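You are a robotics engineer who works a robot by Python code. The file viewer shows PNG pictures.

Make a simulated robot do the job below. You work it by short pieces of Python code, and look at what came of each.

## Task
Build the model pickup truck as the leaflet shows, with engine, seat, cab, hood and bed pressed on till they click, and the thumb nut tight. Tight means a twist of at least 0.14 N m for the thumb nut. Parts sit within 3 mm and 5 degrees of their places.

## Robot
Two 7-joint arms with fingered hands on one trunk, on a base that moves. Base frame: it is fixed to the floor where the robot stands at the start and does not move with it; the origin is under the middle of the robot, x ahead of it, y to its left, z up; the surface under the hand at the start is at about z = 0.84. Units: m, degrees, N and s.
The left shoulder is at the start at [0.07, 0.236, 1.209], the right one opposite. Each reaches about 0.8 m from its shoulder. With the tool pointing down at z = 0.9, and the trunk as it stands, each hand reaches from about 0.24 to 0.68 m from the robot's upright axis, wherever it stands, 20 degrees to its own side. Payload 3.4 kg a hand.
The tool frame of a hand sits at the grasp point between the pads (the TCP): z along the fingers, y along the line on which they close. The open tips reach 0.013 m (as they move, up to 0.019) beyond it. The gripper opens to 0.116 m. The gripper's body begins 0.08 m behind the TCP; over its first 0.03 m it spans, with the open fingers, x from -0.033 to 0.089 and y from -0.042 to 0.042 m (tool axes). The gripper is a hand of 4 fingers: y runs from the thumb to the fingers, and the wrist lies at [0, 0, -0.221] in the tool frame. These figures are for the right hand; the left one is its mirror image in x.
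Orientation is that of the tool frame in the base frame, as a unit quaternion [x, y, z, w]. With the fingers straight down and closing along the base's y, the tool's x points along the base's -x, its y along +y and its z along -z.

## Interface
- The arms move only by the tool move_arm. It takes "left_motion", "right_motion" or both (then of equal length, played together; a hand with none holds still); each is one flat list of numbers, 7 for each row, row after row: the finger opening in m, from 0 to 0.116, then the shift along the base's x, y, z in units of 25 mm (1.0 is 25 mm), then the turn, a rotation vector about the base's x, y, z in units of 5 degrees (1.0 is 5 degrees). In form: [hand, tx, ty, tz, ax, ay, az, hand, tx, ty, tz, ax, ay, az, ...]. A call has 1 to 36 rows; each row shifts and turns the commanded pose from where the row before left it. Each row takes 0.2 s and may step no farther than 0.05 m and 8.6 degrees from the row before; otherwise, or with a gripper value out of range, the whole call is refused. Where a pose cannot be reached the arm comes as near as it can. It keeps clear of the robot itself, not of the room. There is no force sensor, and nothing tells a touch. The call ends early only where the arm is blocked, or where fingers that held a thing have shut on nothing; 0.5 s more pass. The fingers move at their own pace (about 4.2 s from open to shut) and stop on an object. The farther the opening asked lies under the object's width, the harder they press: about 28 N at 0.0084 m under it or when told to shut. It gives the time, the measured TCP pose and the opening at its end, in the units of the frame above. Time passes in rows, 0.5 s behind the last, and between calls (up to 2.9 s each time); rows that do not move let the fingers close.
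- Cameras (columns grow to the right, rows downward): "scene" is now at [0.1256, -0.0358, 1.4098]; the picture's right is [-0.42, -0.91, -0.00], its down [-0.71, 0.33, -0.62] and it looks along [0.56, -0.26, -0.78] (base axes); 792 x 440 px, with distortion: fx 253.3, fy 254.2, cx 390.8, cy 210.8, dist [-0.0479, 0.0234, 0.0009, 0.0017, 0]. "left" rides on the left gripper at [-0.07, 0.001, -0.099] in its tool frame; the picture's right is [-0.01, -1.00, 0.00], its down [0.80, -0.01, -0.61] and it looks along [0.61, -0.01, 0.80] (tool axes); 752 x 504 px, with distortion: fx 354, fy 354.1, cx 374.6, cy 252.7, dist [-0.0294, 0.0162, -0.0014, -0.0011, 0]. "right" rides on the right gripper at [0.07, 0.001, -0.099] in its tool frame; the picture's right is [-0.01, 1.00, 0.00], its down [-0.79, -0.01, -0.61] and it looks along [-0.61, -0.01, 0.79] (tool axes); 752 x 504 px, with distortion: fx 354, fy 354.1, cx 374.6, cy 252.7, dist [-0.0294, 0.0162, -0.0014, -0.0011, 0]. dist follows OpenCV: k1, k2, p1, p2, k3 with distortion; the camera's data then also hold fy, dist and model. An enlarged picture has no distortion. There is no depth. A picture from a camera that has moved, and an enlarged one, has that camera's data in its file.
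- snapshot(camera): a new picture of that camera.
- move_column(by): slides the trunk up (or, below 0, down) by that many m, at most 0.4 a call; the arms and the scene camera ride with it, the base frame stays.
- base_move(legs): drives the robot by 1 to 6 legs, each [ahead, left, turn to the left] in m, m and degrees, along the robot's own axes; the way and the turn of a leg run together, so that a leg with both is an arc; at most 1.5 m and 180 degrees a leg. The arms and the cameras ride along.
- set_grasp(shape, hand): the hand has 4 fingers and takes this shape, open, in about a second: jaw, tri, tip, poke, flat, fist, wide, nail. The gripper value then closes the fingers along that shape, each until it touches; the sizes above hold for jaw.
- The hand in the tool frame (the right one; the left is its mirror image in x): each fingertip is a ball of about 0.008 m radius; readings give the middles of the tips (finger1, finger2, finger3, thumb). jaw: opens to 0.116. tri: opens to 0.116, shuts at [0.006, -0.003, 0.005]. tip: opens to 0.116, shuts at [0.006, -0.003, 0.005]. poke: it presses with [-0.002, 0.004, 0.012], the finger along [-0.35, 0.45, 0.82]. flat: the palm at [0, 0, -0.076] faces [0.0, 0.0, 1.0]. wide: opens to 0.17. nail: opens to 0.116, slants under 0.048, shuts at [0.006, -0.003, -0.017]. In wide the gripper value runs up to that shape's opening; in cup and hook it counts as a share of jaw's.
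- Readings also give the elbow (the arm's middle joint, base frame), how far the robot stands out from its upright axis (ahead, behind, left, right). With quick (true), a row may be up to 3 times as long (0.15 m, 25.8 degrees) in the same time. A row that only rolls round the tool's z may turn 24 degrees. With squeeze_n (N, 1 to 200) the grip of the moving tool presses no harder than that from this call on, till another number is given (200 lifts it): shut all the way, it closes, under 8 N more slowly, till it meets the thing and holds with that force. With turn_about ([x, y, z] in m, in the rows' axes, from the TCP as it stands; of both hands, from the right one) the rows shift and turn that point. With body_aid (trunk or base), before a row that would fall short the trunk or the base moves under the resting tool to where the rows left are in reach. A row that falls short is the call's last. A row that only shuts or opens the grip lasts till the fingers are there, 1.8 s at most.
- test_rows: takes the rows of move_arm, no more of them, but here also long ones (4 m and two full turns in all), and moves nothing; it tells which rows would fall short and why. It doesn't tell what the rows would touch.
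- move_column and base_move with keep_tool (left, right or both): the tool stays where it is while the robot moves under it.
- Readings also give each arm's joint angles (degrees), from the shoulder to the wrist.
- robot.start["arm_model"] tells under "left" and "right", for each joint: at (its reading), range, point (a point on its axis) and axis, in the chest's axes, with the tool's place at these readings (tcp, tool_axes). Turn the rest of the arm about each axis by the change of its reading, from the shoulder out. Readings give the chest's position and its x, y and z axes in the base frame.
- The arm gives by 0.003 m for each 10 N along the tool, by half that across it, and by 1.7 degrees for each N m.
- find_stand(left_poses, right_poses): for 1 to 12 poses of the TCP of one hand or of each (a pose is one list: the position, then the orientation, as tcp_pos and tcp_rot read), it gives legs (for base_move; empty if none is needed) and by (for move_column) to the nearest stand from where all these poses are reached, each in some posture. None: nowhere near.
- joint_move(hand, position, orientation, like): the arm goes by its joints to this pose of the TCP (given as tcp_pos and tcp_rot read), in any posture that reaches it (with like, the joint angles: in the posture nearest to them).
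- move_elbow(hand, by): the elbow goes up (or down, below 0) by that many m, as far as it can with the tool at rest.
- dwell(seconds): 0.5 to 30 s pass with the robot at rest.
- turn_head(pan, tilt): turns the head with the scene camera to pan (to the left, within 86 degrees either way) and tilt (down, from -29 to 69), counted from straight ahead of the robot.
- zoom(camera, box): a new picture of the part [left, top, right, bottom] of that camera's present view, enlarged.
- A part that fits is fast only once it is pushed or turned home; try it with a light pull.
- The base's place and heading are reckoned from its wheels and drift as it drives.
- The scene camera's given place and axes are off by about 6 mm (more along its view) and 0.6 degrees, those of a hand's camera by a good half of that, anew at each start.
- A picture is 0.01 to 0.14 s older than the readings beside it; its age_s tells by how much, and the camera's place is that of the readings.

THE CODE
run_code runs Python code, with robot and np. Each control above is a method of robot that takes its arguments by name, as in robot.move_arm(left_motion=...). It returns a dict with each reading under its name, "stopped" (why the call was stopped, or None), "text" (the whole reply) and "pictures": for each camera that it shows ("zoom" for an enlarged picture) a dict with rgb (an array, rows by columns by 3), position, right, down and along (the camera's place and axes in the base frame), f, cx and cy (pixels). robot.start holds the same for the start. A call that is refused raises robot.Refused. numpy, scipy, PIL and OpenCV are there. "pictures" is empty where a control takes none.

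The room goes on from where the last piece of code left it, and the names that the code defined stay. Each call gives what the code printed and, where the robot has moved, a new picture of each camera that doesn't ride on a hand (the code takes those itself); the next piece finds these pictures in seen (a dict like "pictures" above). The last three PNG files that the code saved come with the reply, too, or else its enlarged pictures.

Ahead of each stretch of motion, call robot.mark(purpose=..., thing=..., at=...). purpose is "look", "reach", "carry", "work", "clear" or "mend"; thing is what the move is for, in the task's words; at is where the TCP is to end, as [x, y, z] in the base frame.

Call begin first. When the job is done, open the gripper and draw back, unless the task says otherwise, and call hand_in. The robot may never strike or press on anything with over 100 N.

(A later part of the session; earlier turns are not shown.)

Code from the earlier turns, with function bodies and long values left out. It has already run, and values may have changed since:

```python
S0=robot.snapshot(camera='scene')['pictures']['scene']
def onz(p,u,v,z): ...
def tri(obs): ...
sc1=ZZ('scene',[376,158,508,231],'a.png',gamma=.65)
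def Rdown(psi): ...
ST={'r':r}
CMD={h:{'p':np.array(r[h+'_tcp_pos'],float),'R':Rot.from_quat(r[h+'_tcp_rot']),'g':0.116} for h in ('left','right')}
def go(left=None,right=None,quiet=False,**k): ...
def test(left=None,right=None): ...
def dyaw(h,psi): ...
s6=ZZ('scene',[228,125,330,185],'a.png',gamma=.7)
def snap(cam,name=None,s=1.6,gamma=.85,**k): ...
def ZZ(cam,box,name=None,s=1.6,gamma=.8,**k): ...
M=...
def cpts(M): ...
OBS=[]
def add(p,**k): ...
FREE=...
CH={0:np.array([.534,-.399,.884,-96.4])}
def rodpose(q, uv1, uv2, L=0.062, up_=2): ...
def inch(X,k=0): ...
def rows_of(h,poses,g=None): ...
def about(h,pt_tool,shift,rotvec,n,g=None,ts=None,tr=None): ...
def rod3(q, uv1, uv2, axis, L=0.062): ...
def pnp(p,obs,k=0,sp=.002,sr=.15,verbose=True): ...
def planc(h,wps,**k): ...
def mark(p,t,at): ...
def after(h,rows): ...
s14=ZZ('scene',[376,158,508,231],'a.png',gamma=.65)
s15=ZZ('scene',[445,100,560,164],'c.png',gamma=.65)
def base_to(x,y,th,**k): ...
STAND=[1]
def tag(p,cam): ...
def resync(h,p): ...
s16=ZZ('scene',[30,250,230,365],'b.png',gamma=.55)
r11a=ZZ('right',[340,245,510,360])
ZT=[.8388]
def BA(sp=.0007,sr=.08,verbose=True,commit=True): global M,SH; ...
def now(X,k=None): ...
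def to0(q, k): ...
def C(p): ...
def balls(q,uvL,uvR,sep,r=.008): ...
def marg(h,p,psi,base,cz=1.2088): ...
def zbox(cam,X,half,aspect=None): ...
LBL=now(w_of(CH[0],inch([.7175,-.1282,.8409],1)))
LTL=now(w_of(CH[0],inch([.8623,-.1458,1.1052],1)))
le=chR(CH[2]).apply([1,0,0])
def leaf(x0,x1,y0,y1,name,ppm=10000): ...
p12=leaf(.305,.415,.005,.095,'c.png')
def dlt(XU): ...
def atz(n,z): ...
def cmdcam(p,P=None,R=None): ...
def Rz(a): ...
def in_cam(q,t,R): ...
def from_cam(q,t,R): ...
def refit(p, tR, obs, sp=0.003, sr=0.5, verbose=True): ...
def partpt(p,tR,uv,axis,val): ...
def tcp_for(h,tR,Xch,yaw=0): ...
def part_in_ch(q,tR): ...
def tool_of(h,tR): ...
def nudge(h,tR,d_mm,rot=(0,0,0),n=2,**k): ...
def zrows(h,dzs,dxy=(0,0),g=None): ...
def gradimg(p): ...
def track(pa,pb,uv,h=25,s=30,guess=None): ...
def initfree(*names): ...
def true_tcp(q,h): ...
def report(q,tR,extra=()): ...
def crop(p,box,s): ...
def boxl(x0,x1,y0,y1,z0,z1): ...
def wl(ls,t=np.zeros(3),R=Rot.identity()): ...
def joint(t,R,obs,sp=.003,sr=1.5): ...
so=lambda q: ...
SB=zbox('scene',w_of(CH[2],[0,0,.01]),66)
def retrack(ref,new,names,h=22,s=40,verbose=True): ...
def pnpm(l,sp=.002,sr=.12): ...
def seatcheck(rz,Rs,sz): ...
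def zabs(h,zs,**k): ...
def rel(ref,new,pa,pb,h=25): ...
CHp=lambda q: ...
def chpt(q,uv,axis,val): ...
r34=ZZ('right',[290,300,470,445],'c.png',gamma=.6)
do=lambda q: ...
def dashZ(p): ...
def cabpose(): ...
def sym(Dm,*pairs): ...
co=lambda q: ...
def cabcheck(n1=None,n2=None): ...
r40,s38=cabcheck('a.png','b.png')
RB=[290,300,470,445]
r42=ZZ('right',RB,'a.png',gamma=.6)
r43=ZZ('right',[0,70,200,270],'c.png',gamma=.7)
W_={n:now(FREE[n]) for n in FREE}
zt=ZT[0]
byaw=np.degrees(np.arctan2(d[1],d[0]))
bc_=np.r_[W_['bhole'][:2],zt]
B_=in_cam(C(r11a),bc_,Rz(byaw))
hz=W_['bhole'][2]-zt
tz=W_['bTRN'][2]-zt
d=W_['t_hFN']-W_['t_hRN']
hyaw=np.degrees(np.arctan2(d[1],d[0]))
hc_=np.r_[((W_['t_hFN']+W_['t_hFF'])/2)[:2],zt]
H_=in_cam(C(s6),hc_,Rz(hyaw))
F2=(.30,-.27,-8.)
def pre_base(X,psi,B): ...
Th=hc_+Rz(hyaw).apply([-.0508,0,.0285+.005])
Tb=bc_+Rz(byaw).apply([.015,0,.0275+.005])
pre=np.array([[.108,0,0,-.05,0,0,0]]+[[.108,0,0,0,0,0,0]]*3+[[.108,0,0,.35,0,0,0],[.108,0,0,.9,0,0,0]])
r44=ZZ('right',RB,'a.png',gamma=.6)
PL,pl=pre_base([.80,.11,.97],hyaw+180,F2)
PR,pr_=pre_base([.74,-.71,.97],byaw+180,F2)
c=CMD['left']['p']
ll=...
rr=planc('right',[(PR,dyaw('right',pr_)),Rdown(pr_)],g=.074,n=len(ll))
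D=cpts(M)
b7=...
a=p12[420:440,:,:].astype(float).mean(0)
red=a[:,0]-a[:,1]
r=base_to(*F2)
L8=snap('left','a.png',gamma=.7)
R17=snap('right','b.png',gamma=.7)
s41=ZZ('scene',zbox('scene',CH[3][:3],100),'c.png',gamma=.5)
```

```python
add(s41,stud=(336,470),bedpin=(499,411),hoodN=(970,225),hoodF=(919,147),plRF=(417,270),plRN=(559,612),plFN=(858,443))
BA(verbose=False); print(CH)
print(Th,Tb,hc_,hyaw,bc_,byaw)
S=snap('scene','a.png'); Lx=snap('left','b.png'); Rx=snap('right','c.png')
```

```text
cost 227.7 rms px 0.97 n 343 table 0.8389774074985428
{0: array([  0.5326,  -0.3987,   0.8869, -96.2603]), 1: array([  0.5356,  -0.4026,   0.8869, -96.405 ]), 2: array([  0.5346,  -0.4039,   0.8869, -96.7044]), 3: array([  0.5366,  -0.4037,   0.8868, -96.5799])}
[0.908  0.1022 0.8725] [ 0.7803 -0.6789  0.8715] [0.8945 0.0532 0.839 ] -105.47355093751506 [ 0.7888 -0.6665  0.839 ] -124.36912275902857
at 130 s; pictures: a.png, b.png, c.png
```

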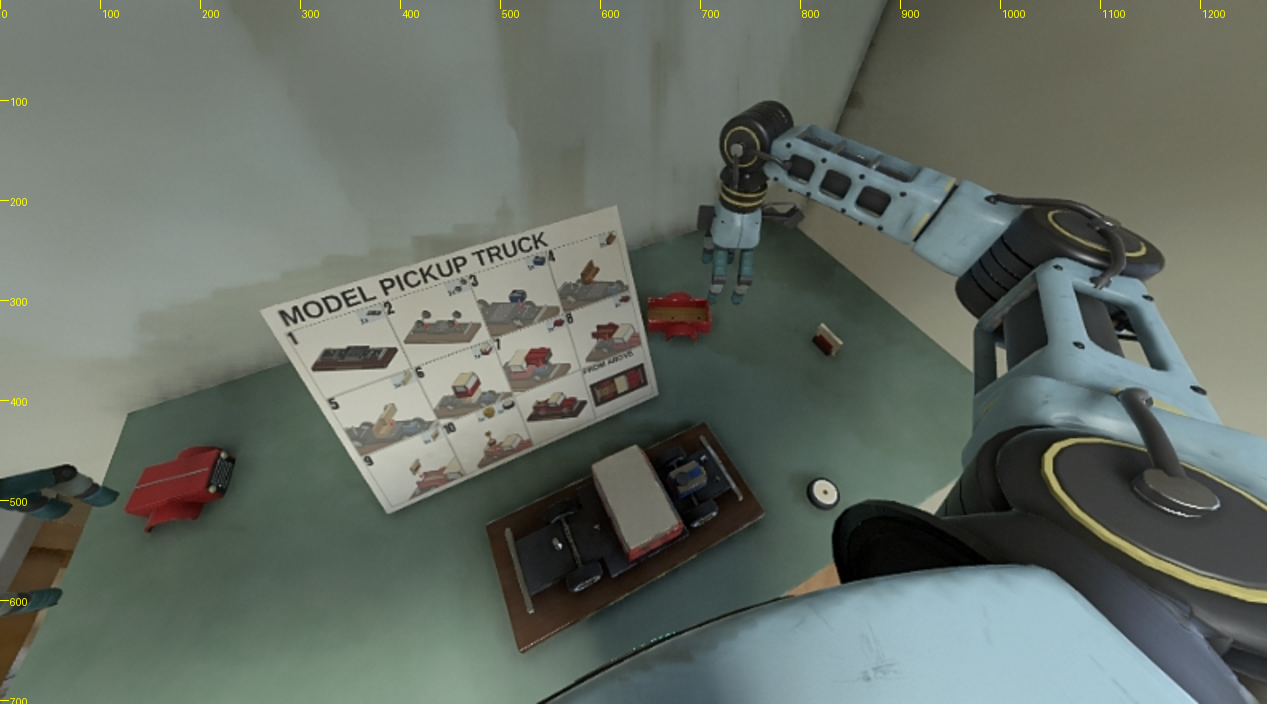

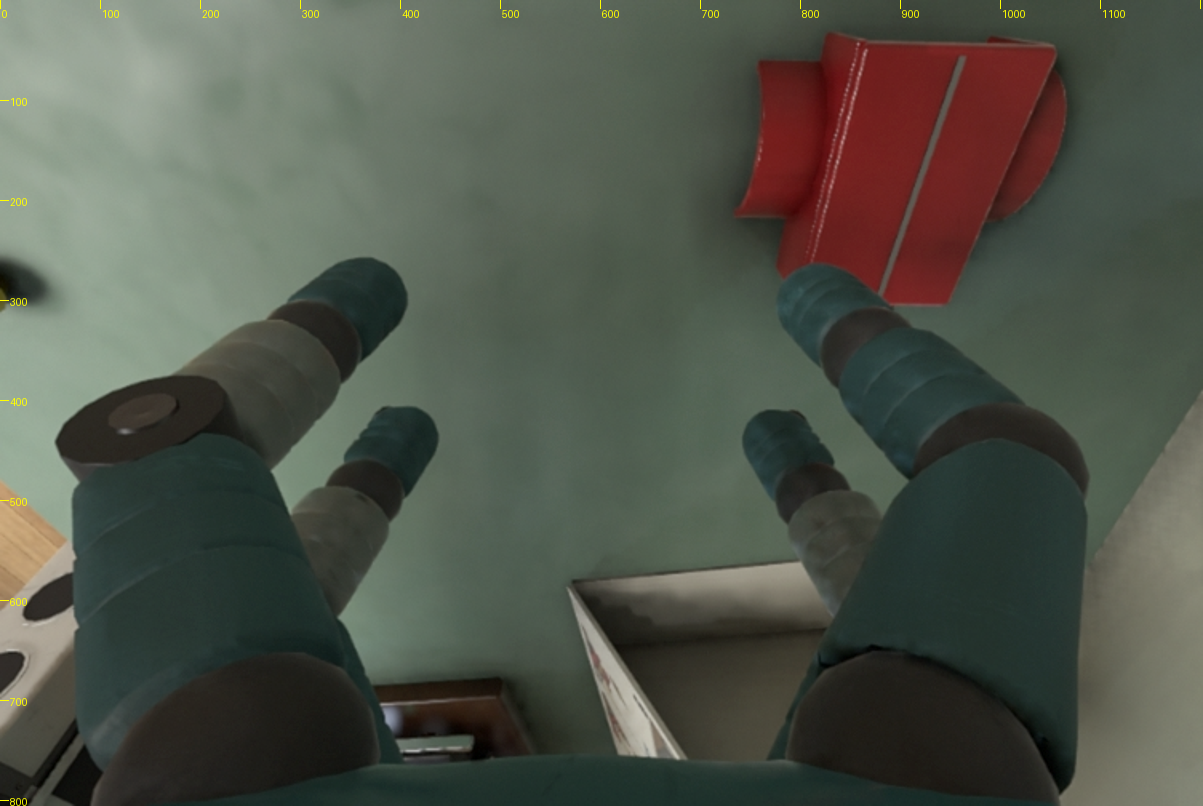

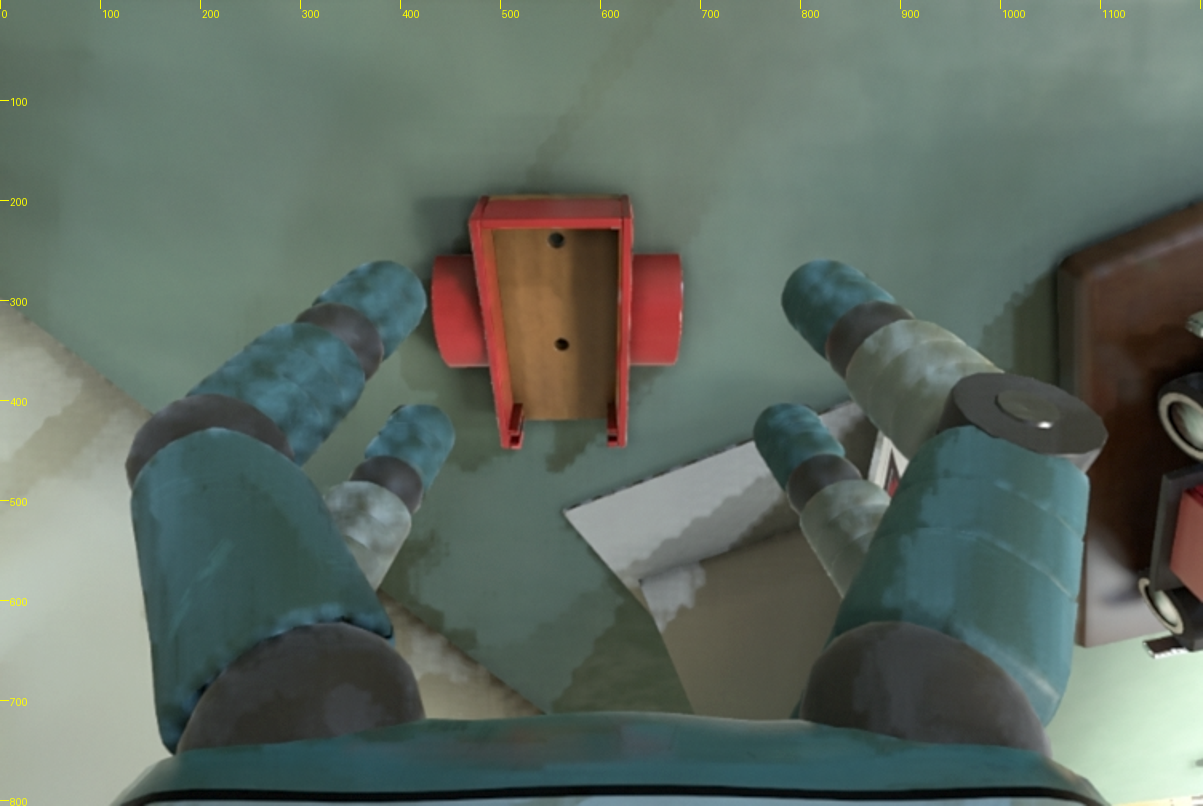

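```python
l20=ZZ('left',[420,0,720,201],'a.png')
r30=ZZ('right',[215,112,480,290],'b.png')
s42=ZZ('scene',[480,190,555,232],'c.png')
print(l20['rgb'].shape,r30['rgb'].shape,s42['rgb'].shape)
```

```text
(805, 1203, 3) (805, 1203, 3) (706, 1267, 3)
at 130 s; pictures: a.png, b.png, c.png
```

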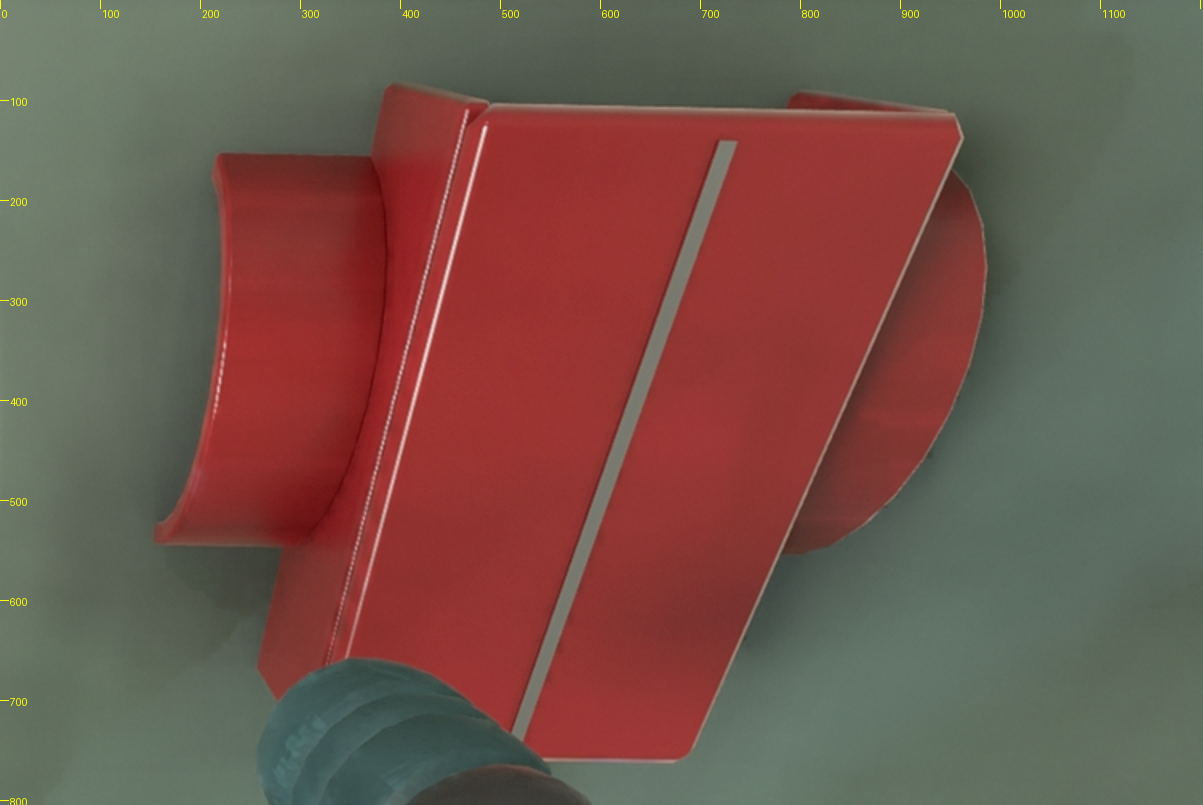

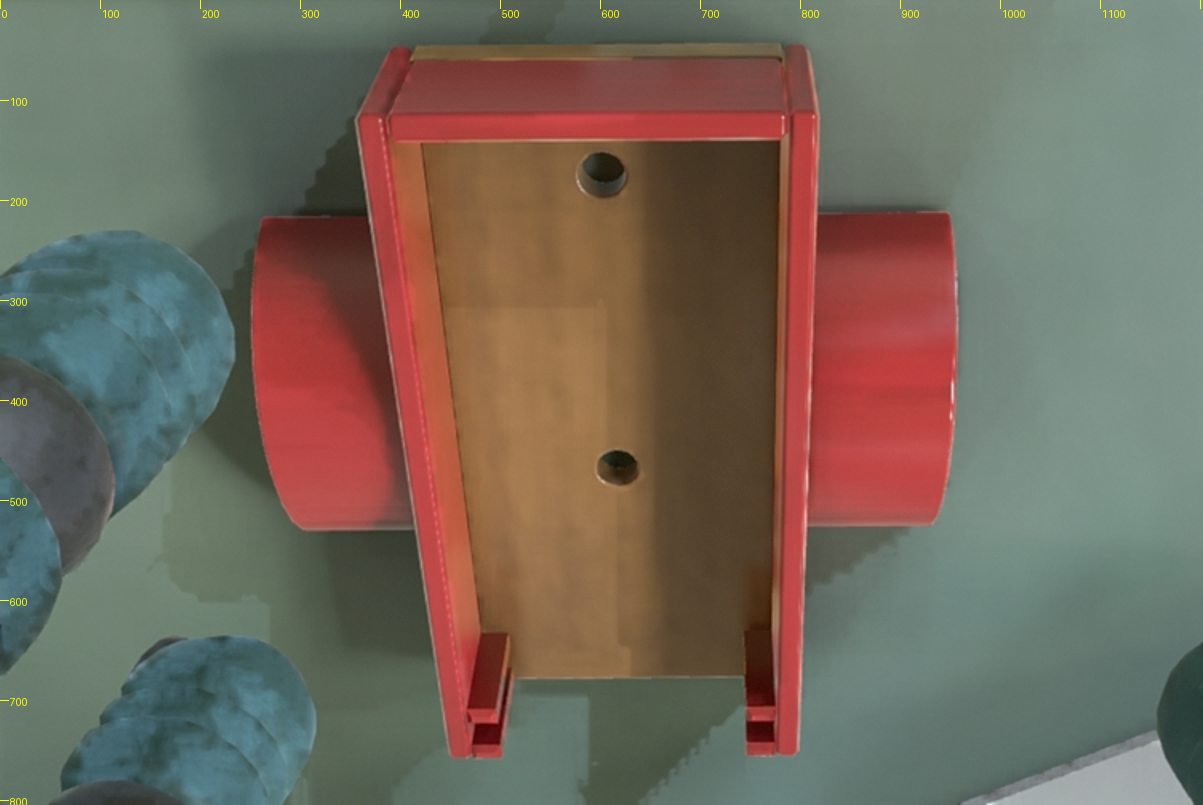

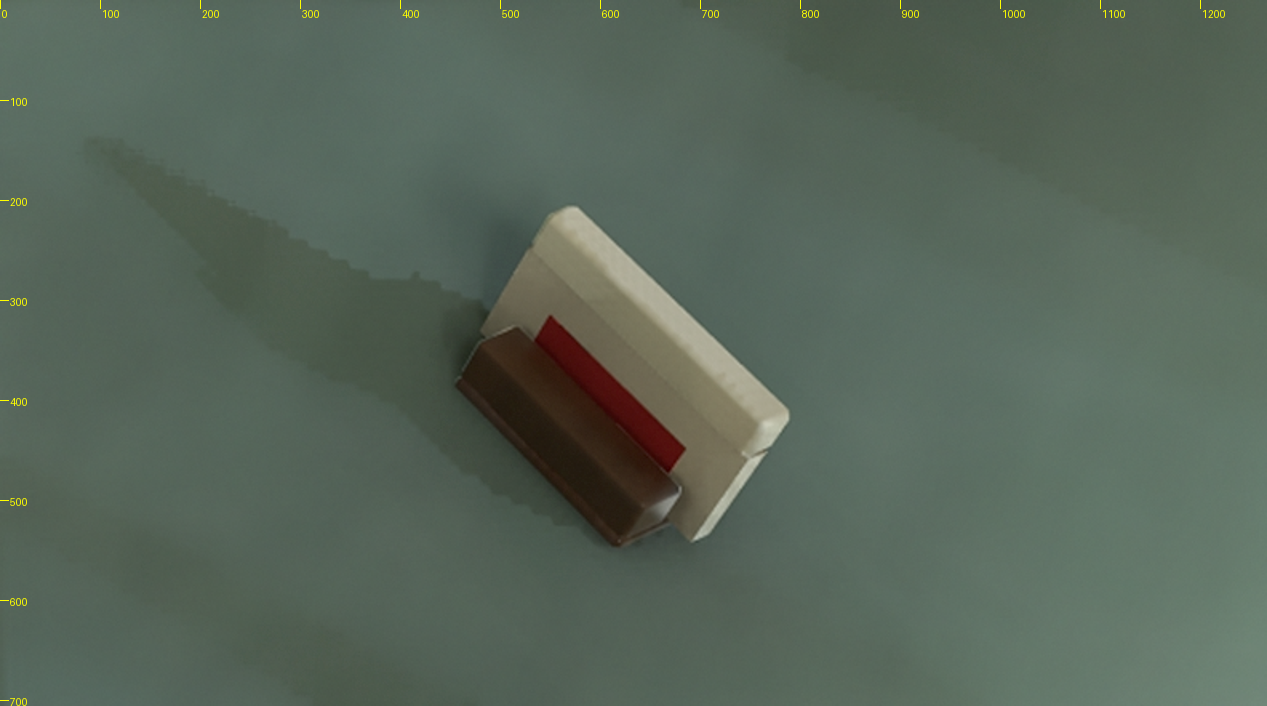

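```python
zt=ZT[0]
for q in (cmdcam(l20),C(l20)):
    a=onz(q,729,141,zt+.0353); b=onz(q,518,735,zt+.0353); yaw=np.degrees(np.arctan2(*(b-a)[[1,0]])); print('stripe',a,b,yaw)
    f=lambda uv,z:(Rz(-yaw).apply(onz(q,*uv,zt+z/1e3)-a)*1e3).round(1)
    print('rearbotL',f((388,84),0),'rearbotR inner',f((795,92),0),'toprear',f((490,105),34),f((957,115),34),'topfront',f((688,761),34),'fend',f((219,153),0),f((156,525),0),f((372,156),0),'frontbot',f((258,664),0))
for q in (cmdcam(r30),C(r30)):
    a=onz(q,617.5,468,zt+.007); b=onz(q,602,175,zt+.007); yaw=np.degrees(np.arctan2(*(b-a)[[1,0]])); print('holes',a,b,yaw,np.linalg.norm(a-b))
    f=lambda uv,z:(Rz(-yaw).apply(onz(q,*uv,zt+z/1e3)-a)*1e3).round(1)
    print('frontbot',f((390,47),0),f((809,44),0),'fronttop',f((356,116),28),f((819,113),28),'reartop',f((449,758),28),f((800,755),28),'fend',f((261,217),0),f((950,212),0))
print(CMD)
```

```text
stripe [0.9169 0.1365 0.8743] [0.8962 0.0626 0.8743] -105.65300135775591
rearbotL [ -2.6 -29.6 -35.3] rearbotR inner [ -2.8  26.4 -35.3] toprear [ -2.9 -28.8  -1.3] [-3.  26.5 -1.3] topfront [81.2 28.4 -1.3] fend [  5.9 -51.1 -35.3] [ 57.8 -51.3 -35.3] [  5.8 -29.6 -35.3] frontbot [ 81.3 -29.7 -35.3]
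stripe [0.9168 0.1357 0.8743] [0.8961 0.0612 0.8743] -105.50990559052917
rearbotL [ -2.6 -29.9 -35.3] rearbotR inner [ -2.7  26.5 -35.3] toprear [ -2.9 -29.   -1.3] [-3.  26.7 -1.3] topfront [81.9 28.6 -1.3] fend [  5.9 -51.5 -35.3] [ 58.2 -51.8 -35.3] [  5.9 -29.9 -35.3] frontbot [ 81.9 -30.  -35.3]
holes [ 0.7922 -0.6656  0.846 ] [ 0.7643 -0.7068  0.846 ] -124.17968618658402 0.0497702661440289
frontbot [66.  29.8 -7. ] [ 66.1 -29.9  -7. ] fronttop [66.1 29.6 21. ] [ 66.2 -29.9  21. ] reartop [-44.8  29.9  21. ] [-44.7 -30.2  21. ] fend [40.7 52.7 -7. ] [ 40.9 -52.1  -7. ]
holes [ 0.7921 -0.6668  0.846 ] [ 0.7642 -0.7079  0.846 ] -124.19453953730422 0.0496499178409085
frontbot [65.9 29.7 -7. ] [ 65.9 -29.9  -7. ] fronttop [66.  29.6 21. ] [ 66.  -29.8  21. ] reartop [-44.6  29.8  21. ] [-44.6 -30.1  21. ] fend [40.7 52.6 -7. ] [ 40.7 -52.   -7. ]
{'left': {'p': array([0.7977, 0.1128, 0.97  ]), 'R': Rotation.from_matrix(array([[-0.2622, -0.965 , -0.    ],
                            [-0.965 ,  0.2622, -0.    ],
                            [ 0.    , -0.    , -1.    ]])), 'g': np.float64(0.074)}, 'right': {'p': array([ 0.7401, -0.7102,  0.97  ]), 'R': Rotation.from_matrix(array([[-0.5625, -0.8268,  0.    ],
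                            [-0.8268,  0.5625, -0.    ],
                            [ 0.    , -0.    , -1.    ]])), 'g': np.float64(0.074)}}
at 130 s; pictures: none, as the robot has not moved
```

```python
Th=np.array([0.9083,0.1054,0.8725]); Tb=np.array([0.7838,-0.6782,0.8712])
def both(fl,fr):
    n=max(len(fl(None)),len(fr(None))); a,b=fl(n),fr(n)
    while len(a)!=len(b): n=max(len(a),len(b)); a,b=fl(n),fr(n)
    return a,b
rl,rr=both(lambda n:planc('left',[(Th+[0,0,.075],dyaw('left',74.4)),(Th+[0,0,.035],dyaw('left',74.4)),Rdown(74.4)],n=n,v=.03),
           lambda n:planc('right',[(Tb+[0,0,.07],dyaw('right',55.8)),(Tb+[0,0,.032],dyaw('right',55.8)),Rdown(55.8)],n=n,v=.03))
test(rl,rr); print(len(rl))
```

```text
every row is in reach
left fingertips at the last pose, as now bent (base frame): [[0.871, 0.135, 0.903], [0.862, 0.098, 0.903], [0.948, 0.074, 0.903], [0.958, 0.111, 0.903]]
right fingertips at the last pose, as now bent (base frame): [[0.737, -0.667, 0.898], [0.758, -0.636, 0.898], [0.833, -0.686, 0.898], [0.811, -0.718, 0.898]]
7
at 130 s; pictures: scene
```

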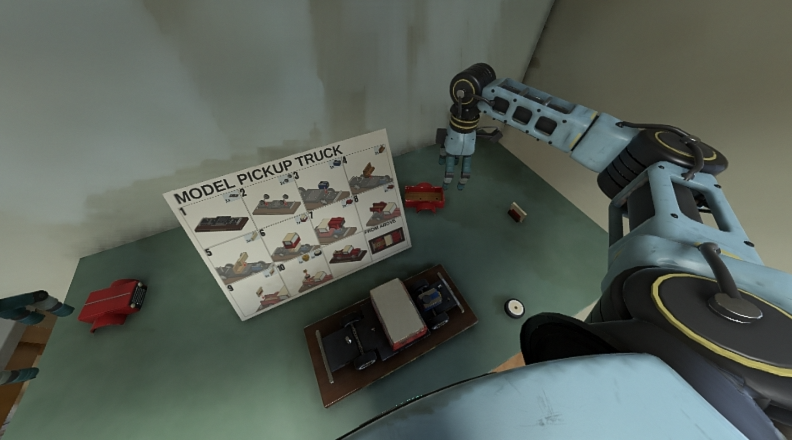

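```python
_=ZZ('scene',[235,268,315,312],'a.png'); _=ZZ('scene',[322,226,412,276],'b.png'); _=ZZ('scene',[275,246,355,296],'c.png')
```

```text
at 130 s; pictures: a.png, b.png, c.png
```

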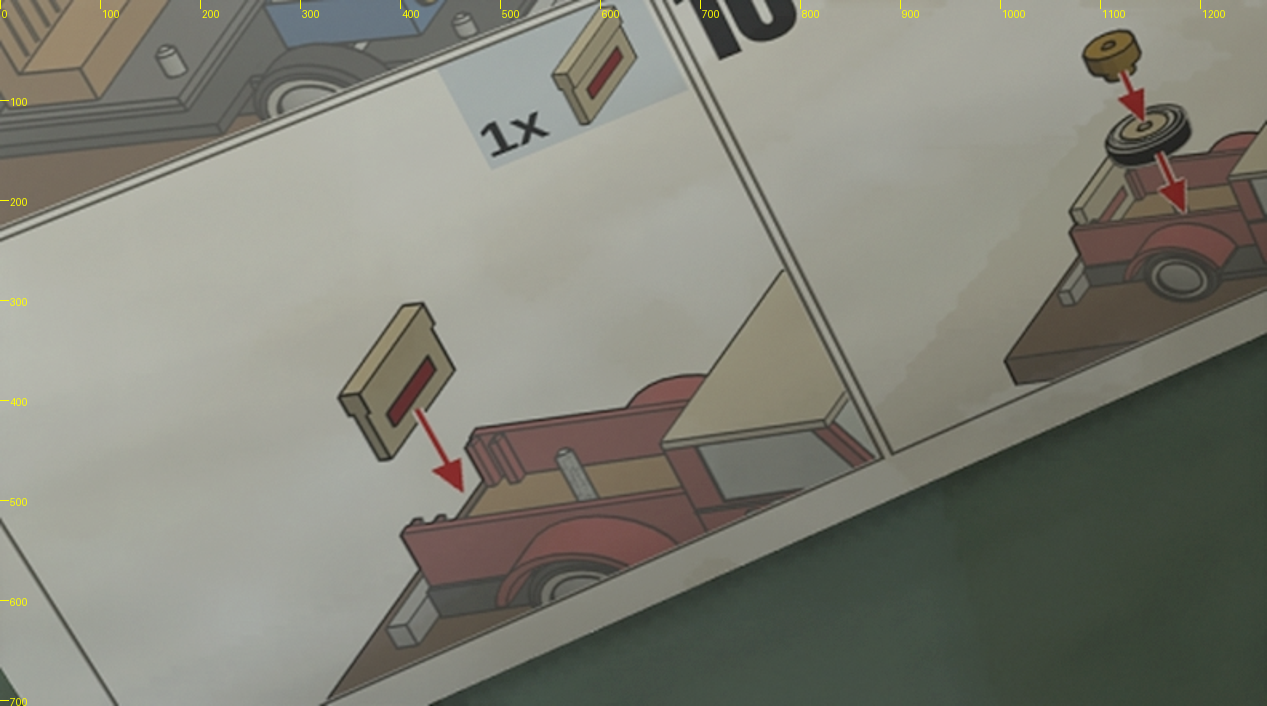

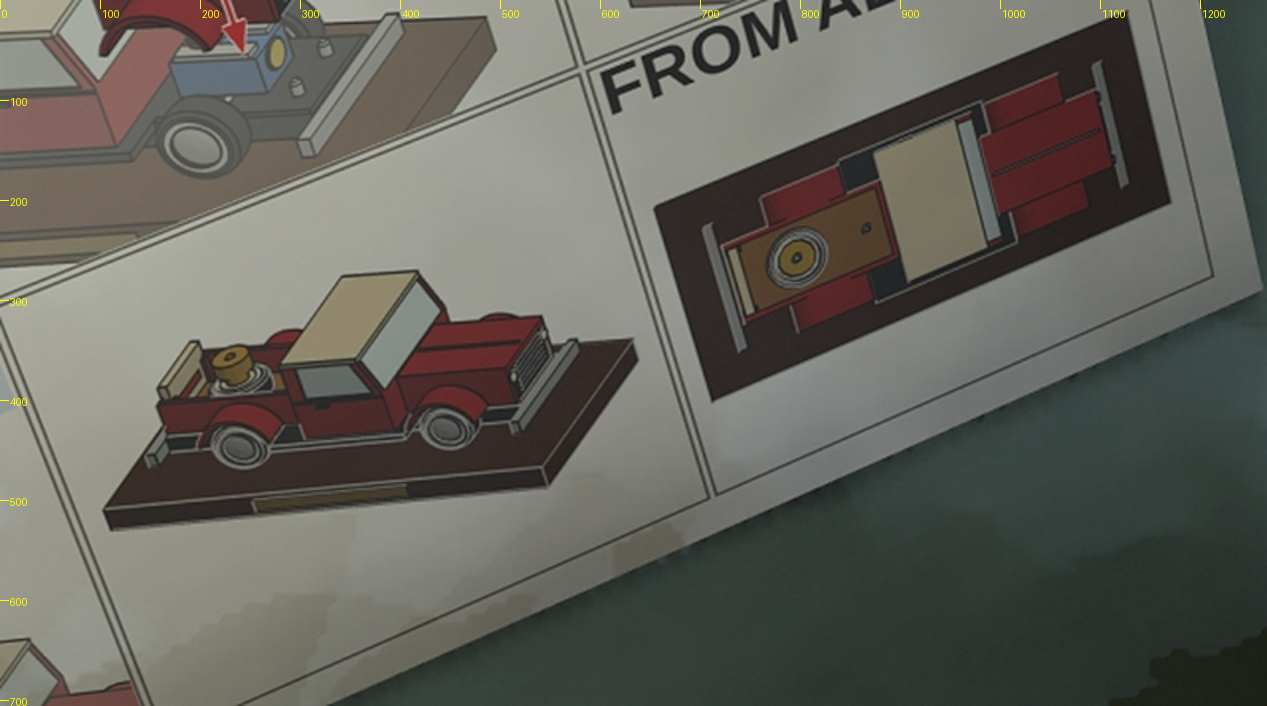

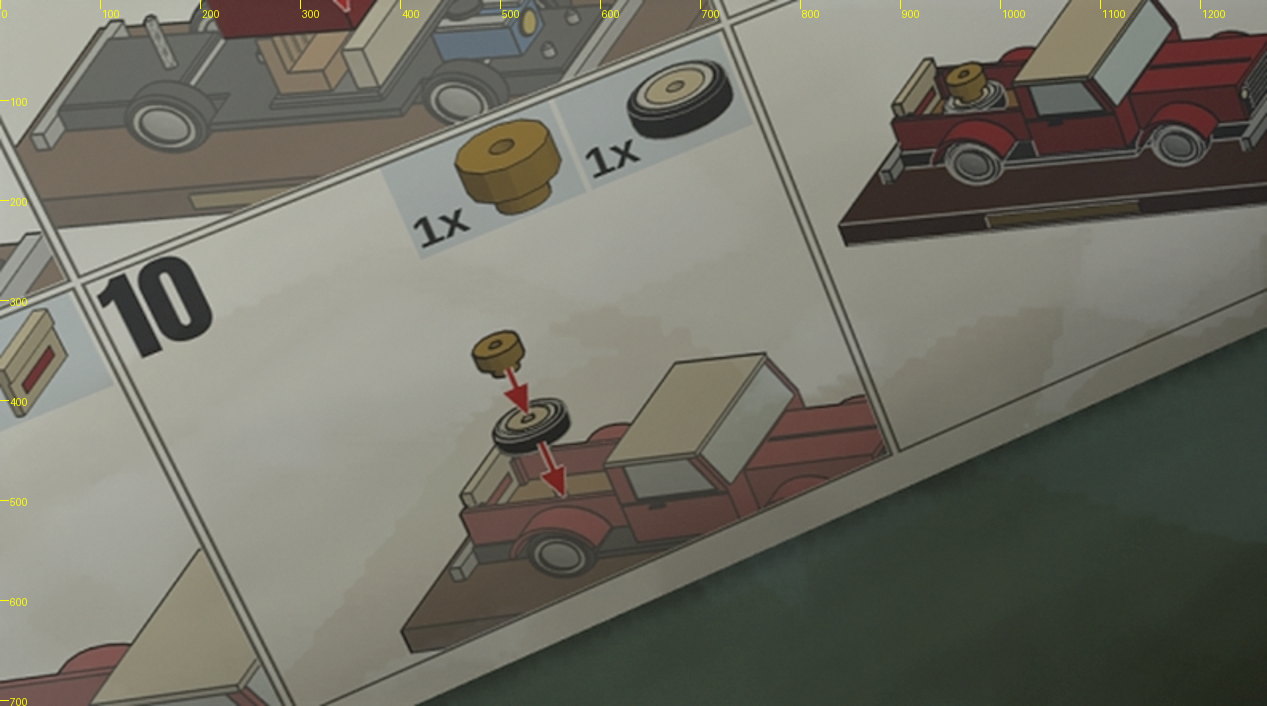

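```python
mark('reach','hood and bed',Th)
go(left=rl,right=rr)
L9=snap('left','a.png'); R18=snap('right','b.png')
```

```text
left t 131.8 pos [0.9115 0.1028 0.9083] err mm [ 3.2 -2.6  0.8] ypr [74.31  0.02 -0.16] cmd [74.4  0.  -0. ] w 0.0763 q [74.9, 54.0, -79.1, 57.7, -96.6, 83.9, -4.6]
right t 131.8 pos [ 0.786  -0.6755  0.904 ] err mm [2.2 2.7 0.8] ypr [55.79  0.21  0.15] cmd [55.8  0.  -0. ] w 0.0743 q [70.4, 53.1, -75.8, 78.5, -100.9, 86.1, 50.7]
at 132 s; pictures: scene, a.png, b.png
```

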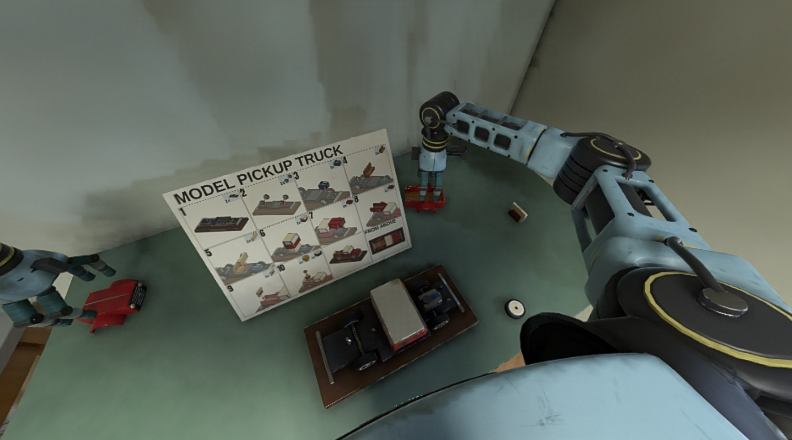

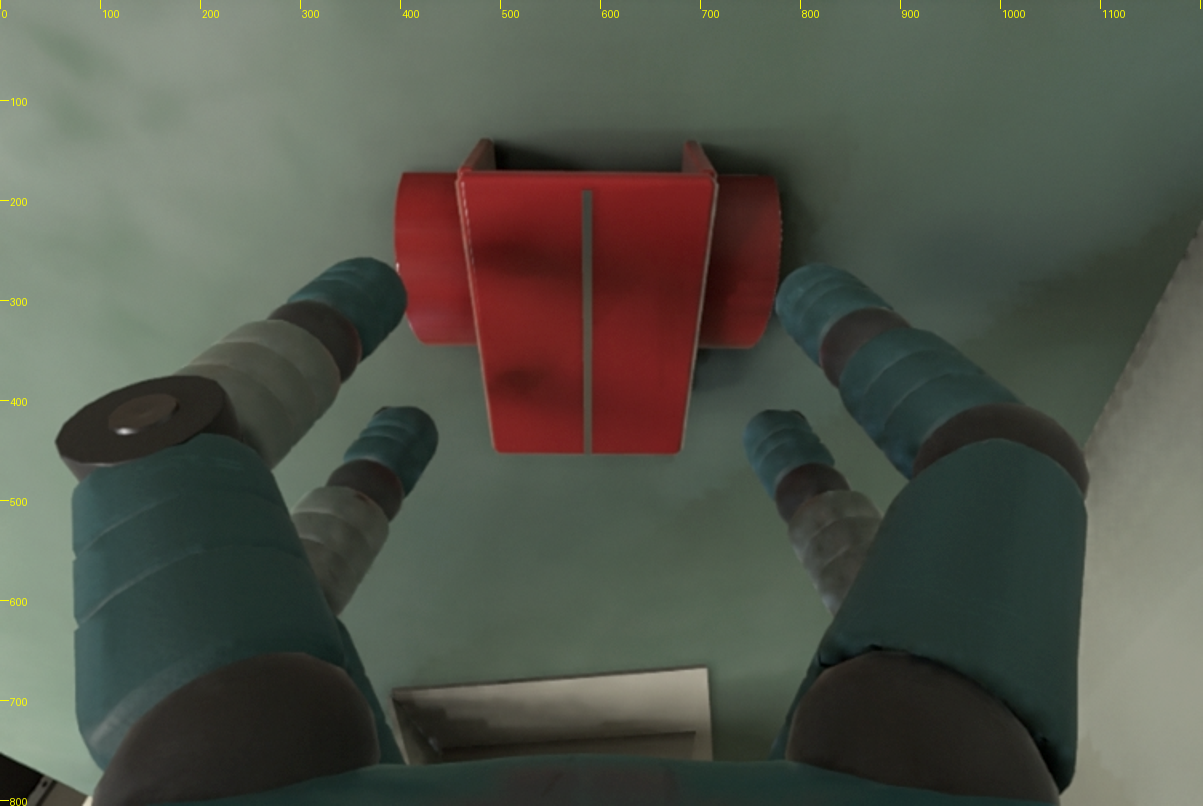

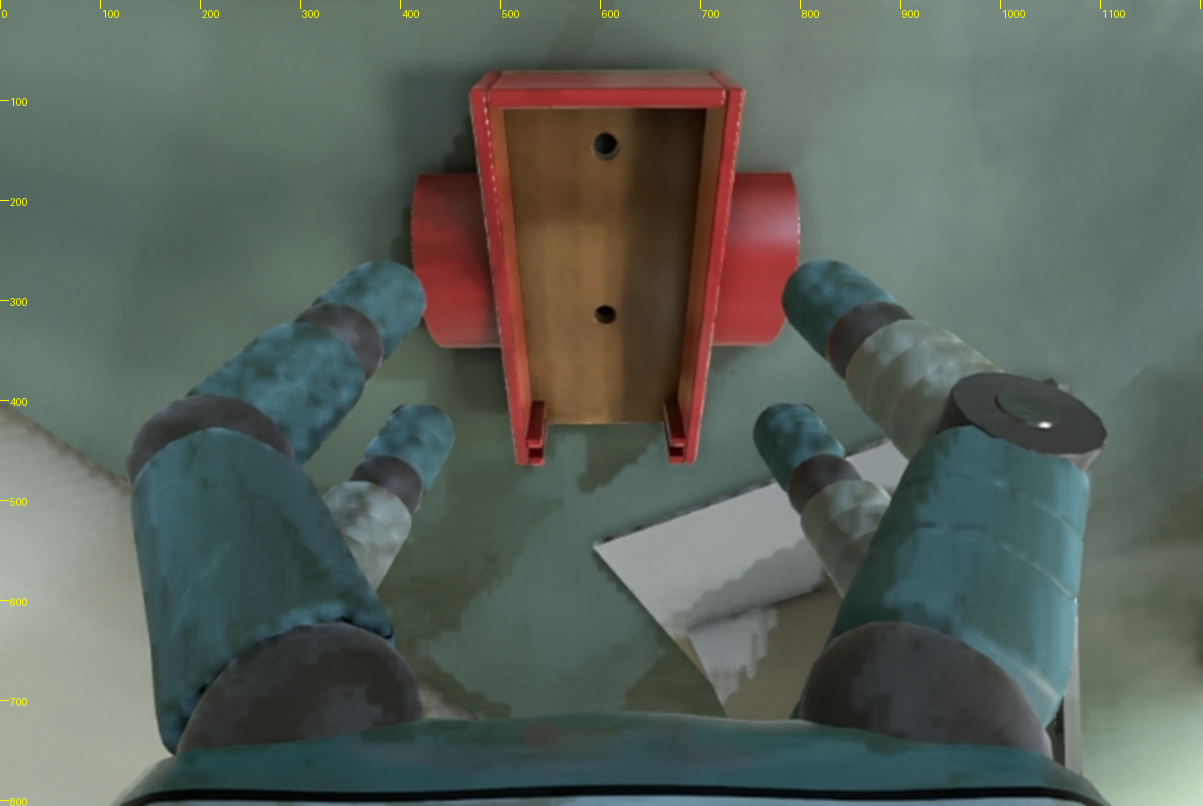

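```python
l21=ZZ('left',[200,72,536,297],'a.png'); r31=ZZ('right',[180,34,576,299],'b.png')
s43=ZZ('scene',[62,272,170,336],'c.png')
```

```text
at 132 s; pictures: a.png, b.png, c.png
```

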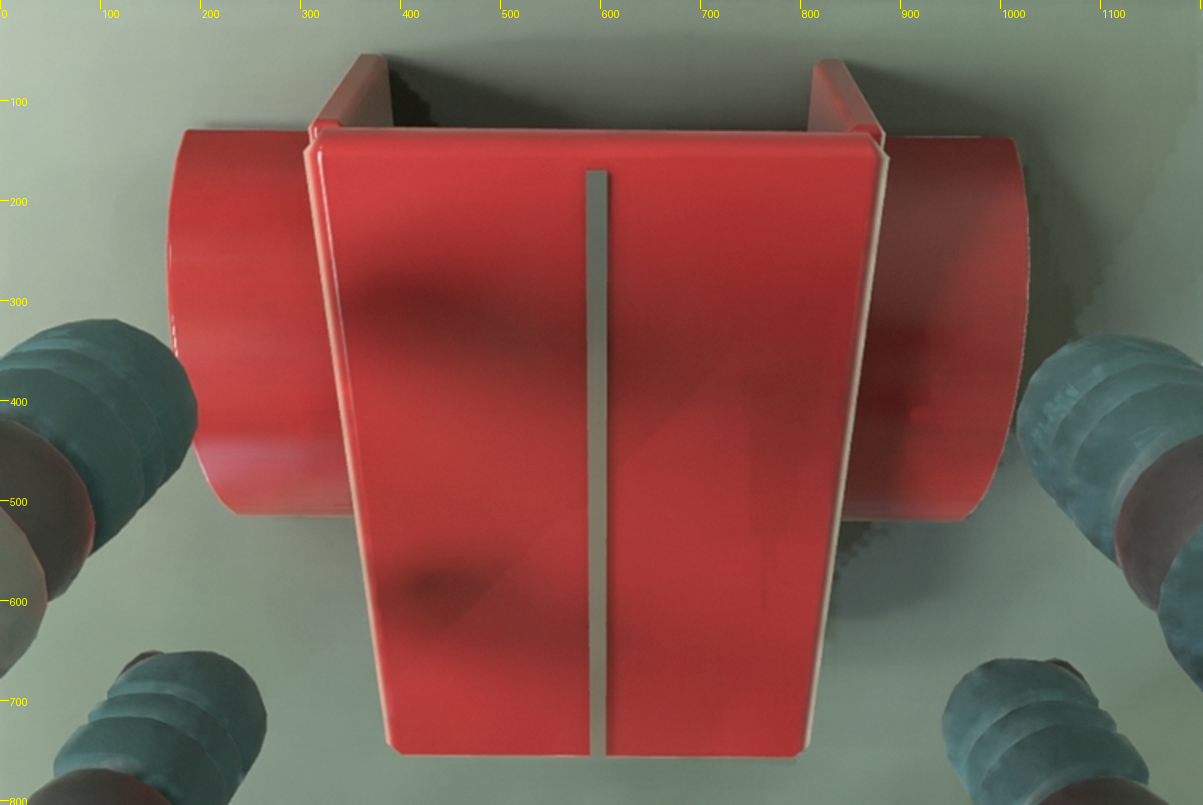

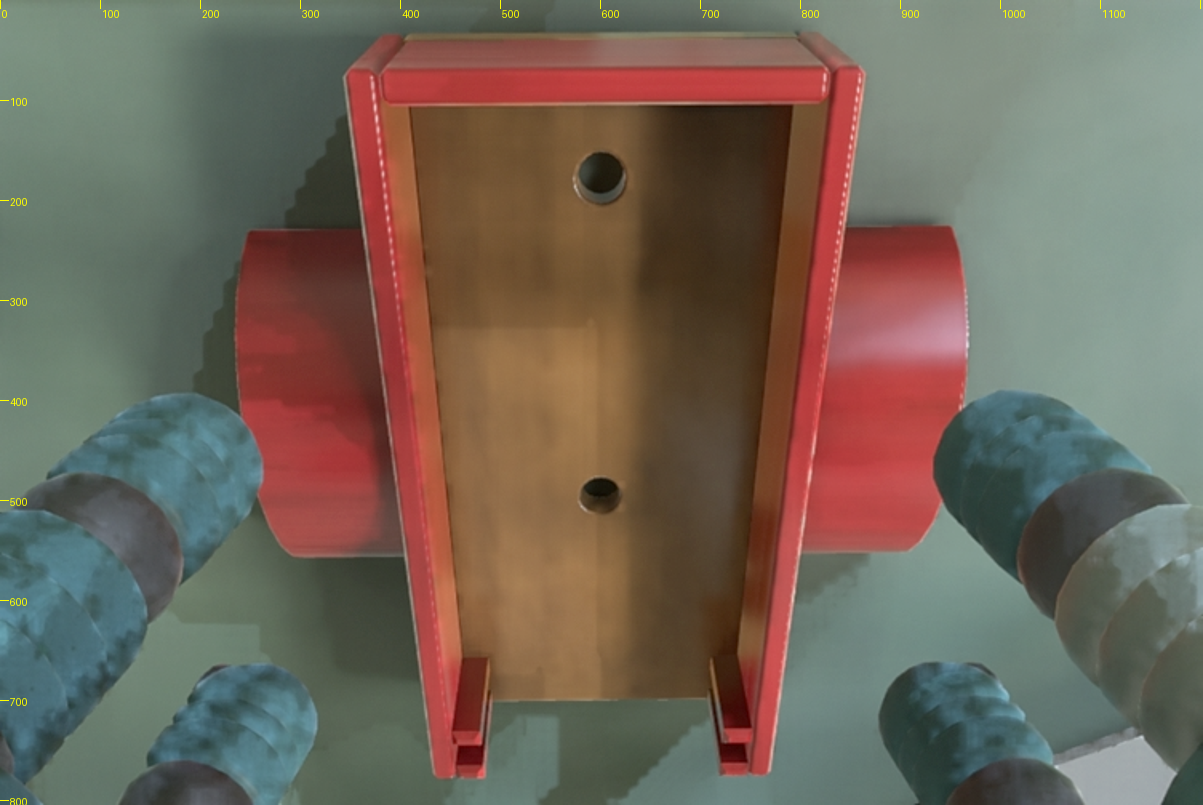

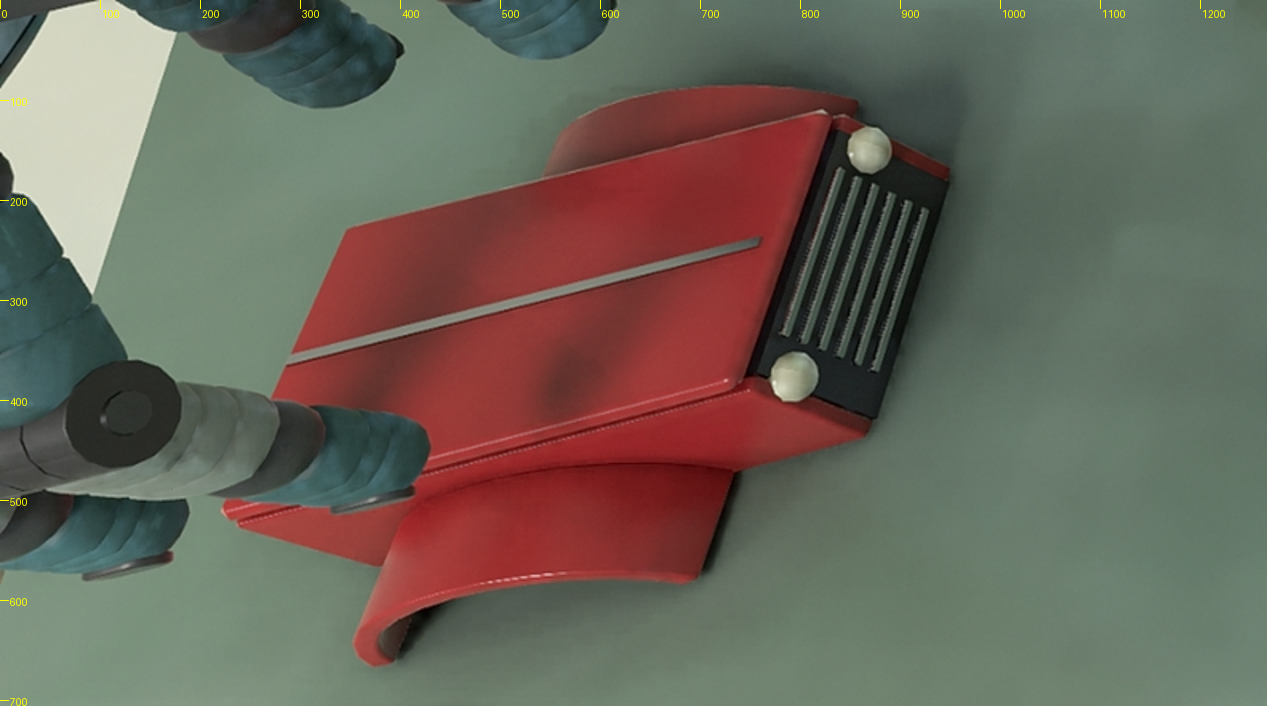

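```python
print({k:round(v*1e3,2) for k,v in M.items()})
ql=cmdcam(l21); qr=cmdcam(r31)
# hood frame from rear bottom edge + stripe
a=onz(ql,373,54,zt); b=onz(ql,827,59,zt); o=(a+b)/2
s0=onz(ql,597,170,zt+.035); s1=onz(ql,599,755,zt+.0355); yaw=np.degrees(np.arctan2(*(s1-s0)[[1,0]])); print('hood',o,yaw,np.degrees(np.arctan2(*(b-a)[[1,0]]))-90,np.linalg.norm(a-b))
f=lambda uv,z,q=ql:(Rz(-yaw).apply(onz(q,*uv,zt+z/1e3)-o)*1e3).round(2)
print('stripe',f((597,170),35),f((599,755),35.5),'fender rear',f((186,130),2),f((1014,138),2),'front',f((238,515),15),f((965,521),15),'top',f((304,152),34),f((889,158),34),f((387,742),34),f((810,746),34))
print('cam',Rz(-yaw).apply(ql['position']-o)*1e3,'tcp',Rz(-yaw).apply(CMD['left']['p']-o)*1e3)
ho,hy=o,yaw
a=onz(qr,600.5,496,zt+.007); b=onz(qr,600,178.5,zt+.007); yaw=np.degrees(np.arctan2(*(b-a)[[1,0]])); o=a-[0,0,.007]; print('holes',a,b,yaw,np.linalg.norm(a-b))
f=lambda uv,z,q=qr:(Rz(-yaw).apply(onz(q,*uv,zt+z/1e3)-o)*1e3).round(2)
print('frontbot',f((382,35),0),f((822,32),0),'fronttop',f((344,72),27.5),f((865,69),27.5),'reartop',f((432,777),27.5),f((771,773),27.5),'fender front',f((248,230),2),f((952,226),2),'rear',f((293,557),15),f((910,551),15))
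print('floor rear',f((600,699),7),'ribs',f((467,732),28),f((467,744),28),f((470,764),28),f((470,778),28),f((479,738),28),f((724,736),28),'ribfoot',f((490,657),7),f((710,655),7))
print('cam',Rz(-yaw).apply(qr['position']-o)*1e3,'tcp',Rz(-yaw).apply(CMD['right']['p']-o)*1e3)
bo,by=o,yaw
```

```text
{'wb': np.float64(80.08), 'gw': np.float64(3.52), 'hw': np.float64(29.91), 'ch': np.float64(1.56), 'gd': np.float64(7.26), 'xr': np.float64(-51.84), 'xf': np.float64(51.5), 'pw': np.float64(54.53), 'bedx': np.float64(-45.21), 'pinz': np.float64(7.69), 'studx': np.float64(-95.37), 'studz': np.float64(33.65), 'e1': np.float64(64.91), 'e2': np.float64(94.89), 'hx': np.float64(118.45), 'hy': np.float64(15.01), 'dx': np.float64(29.89), 'dy': np.float64(27.98), 'dz': np.float64(15.61), 'sx': np.float64(-4.2), 'sy': np.float64(25.03), 'sz': np.float64(11.39), 'cr': np.float64(-22.58), 'cf': np.float64(38.21), 'cw': np.float64(45.26), 'cz': np.float64(3.53), 'rear': np.float64(-142.41), 'front': np.float64(132.23)}
hood [0.9169 0.14   0.839 ] -105.44247147978842 -105.50716533620627 0.055271257119829616
stripe [ 2.99  0.11 35.  ] [82.27  0.11 35.5 ] fender rear [  8.49 -51.49   2.  ] [ 8.52 51.68  2.  ] front [ 56.31 -50.37  15.  ] [56.44 51.1  15.  ] top [  1.78 -29.48  34.  ] [ 1.84 29.69 34.  ] [ 81.42 -29.48  34.  ] [81.71 29.64 34.  ]
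cam [-36.0367   2.2288 165.131 ] tcp [35.6188  0.9074 68.5226]
holes [ 0.7907 -0.666   0.846 ] [ 0.7631 -0.7069  0.846 ] -123.95524234068941 0.04939791225517232
frontbot [65.93 29.04  0.  ] [ 65.79 -29.81   0.  ] fronttop [65.78 29.26 27.5 ] [ 65.58 -29.84  27.5 ] reartop [-44.46  30.15  27.5 ] [-44.21 -29.82  27.5 ] fender front [41.63 51.45  2.  ] [ 41.27 -51.58   2.  ] rear [-6.38 50.64 15.  ] [ -6.29 -50.7   15.  ]
floor rear [-43.9    0.16   7.  ] ribs [-33.5   23.05  28.  ] [-36.24  23.26  28.  ] [-40.93  23.11  28.  ] [-44.31  23.37  28.  ] [-34.89  21.1   28.  ] [-34.92 -20.81  28.  ] ribfoot [-33.52  20.59   7.  ] [-33.51 -20.3    7.  ]
cam [ 86.5146   1.8734 164.0731] tcp [14.0165  1.0963 64.2226]
at 132 s; pictures: none, as the robot has not moved
```

```python
s44=ZZ('scene',[392,178,460,216],'a.png')
q=cmdcam(r30); a=onz(q,390,47,zt); b=onz(q,809,44,zt); o=(a+b)/2; Rb=Rz(-124.15)
tR=in_cam(q,o,Rb)
for uv in((600,44),(600,58),(600,112)): print(partpt(q,tR,uv,0,0)*1e3)
print(tri([(cmdcam(r30),602,175),(qr,600,178.5)]),tri([(cmdcam(r30),617.5,468),(qr,600.5,496)]),tri([(cmdcam(r30),809,44),(qr,822,32)]),tri([(cmdcam(r30),800,755),(qr,771,773)]))
```

```text
[ 0.     -0.0324 -0.6669]
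[ 0.     -0.3802  5.4524]
[ 0.     -1.5938 26.804 ]
(array([ 0.7625, -0.7083,  0.852 ]), [0.0001789761478089181, 0.00017897614780873136]) (array([ 0.7868, -0.6719,  0.8591]), [0.0001325373000601879, 0.00013253730006025375]) (array([ 0.7297, -0.7049,  0.844 ]), [1.9521280096028607e-05, 1.9521280096204973e-05]) (array([ 0.7903, -0.6146,  0.8697]), [0.000881991465655404, 0.0008819914656555087])
at 132 s; pictures: a.png
```

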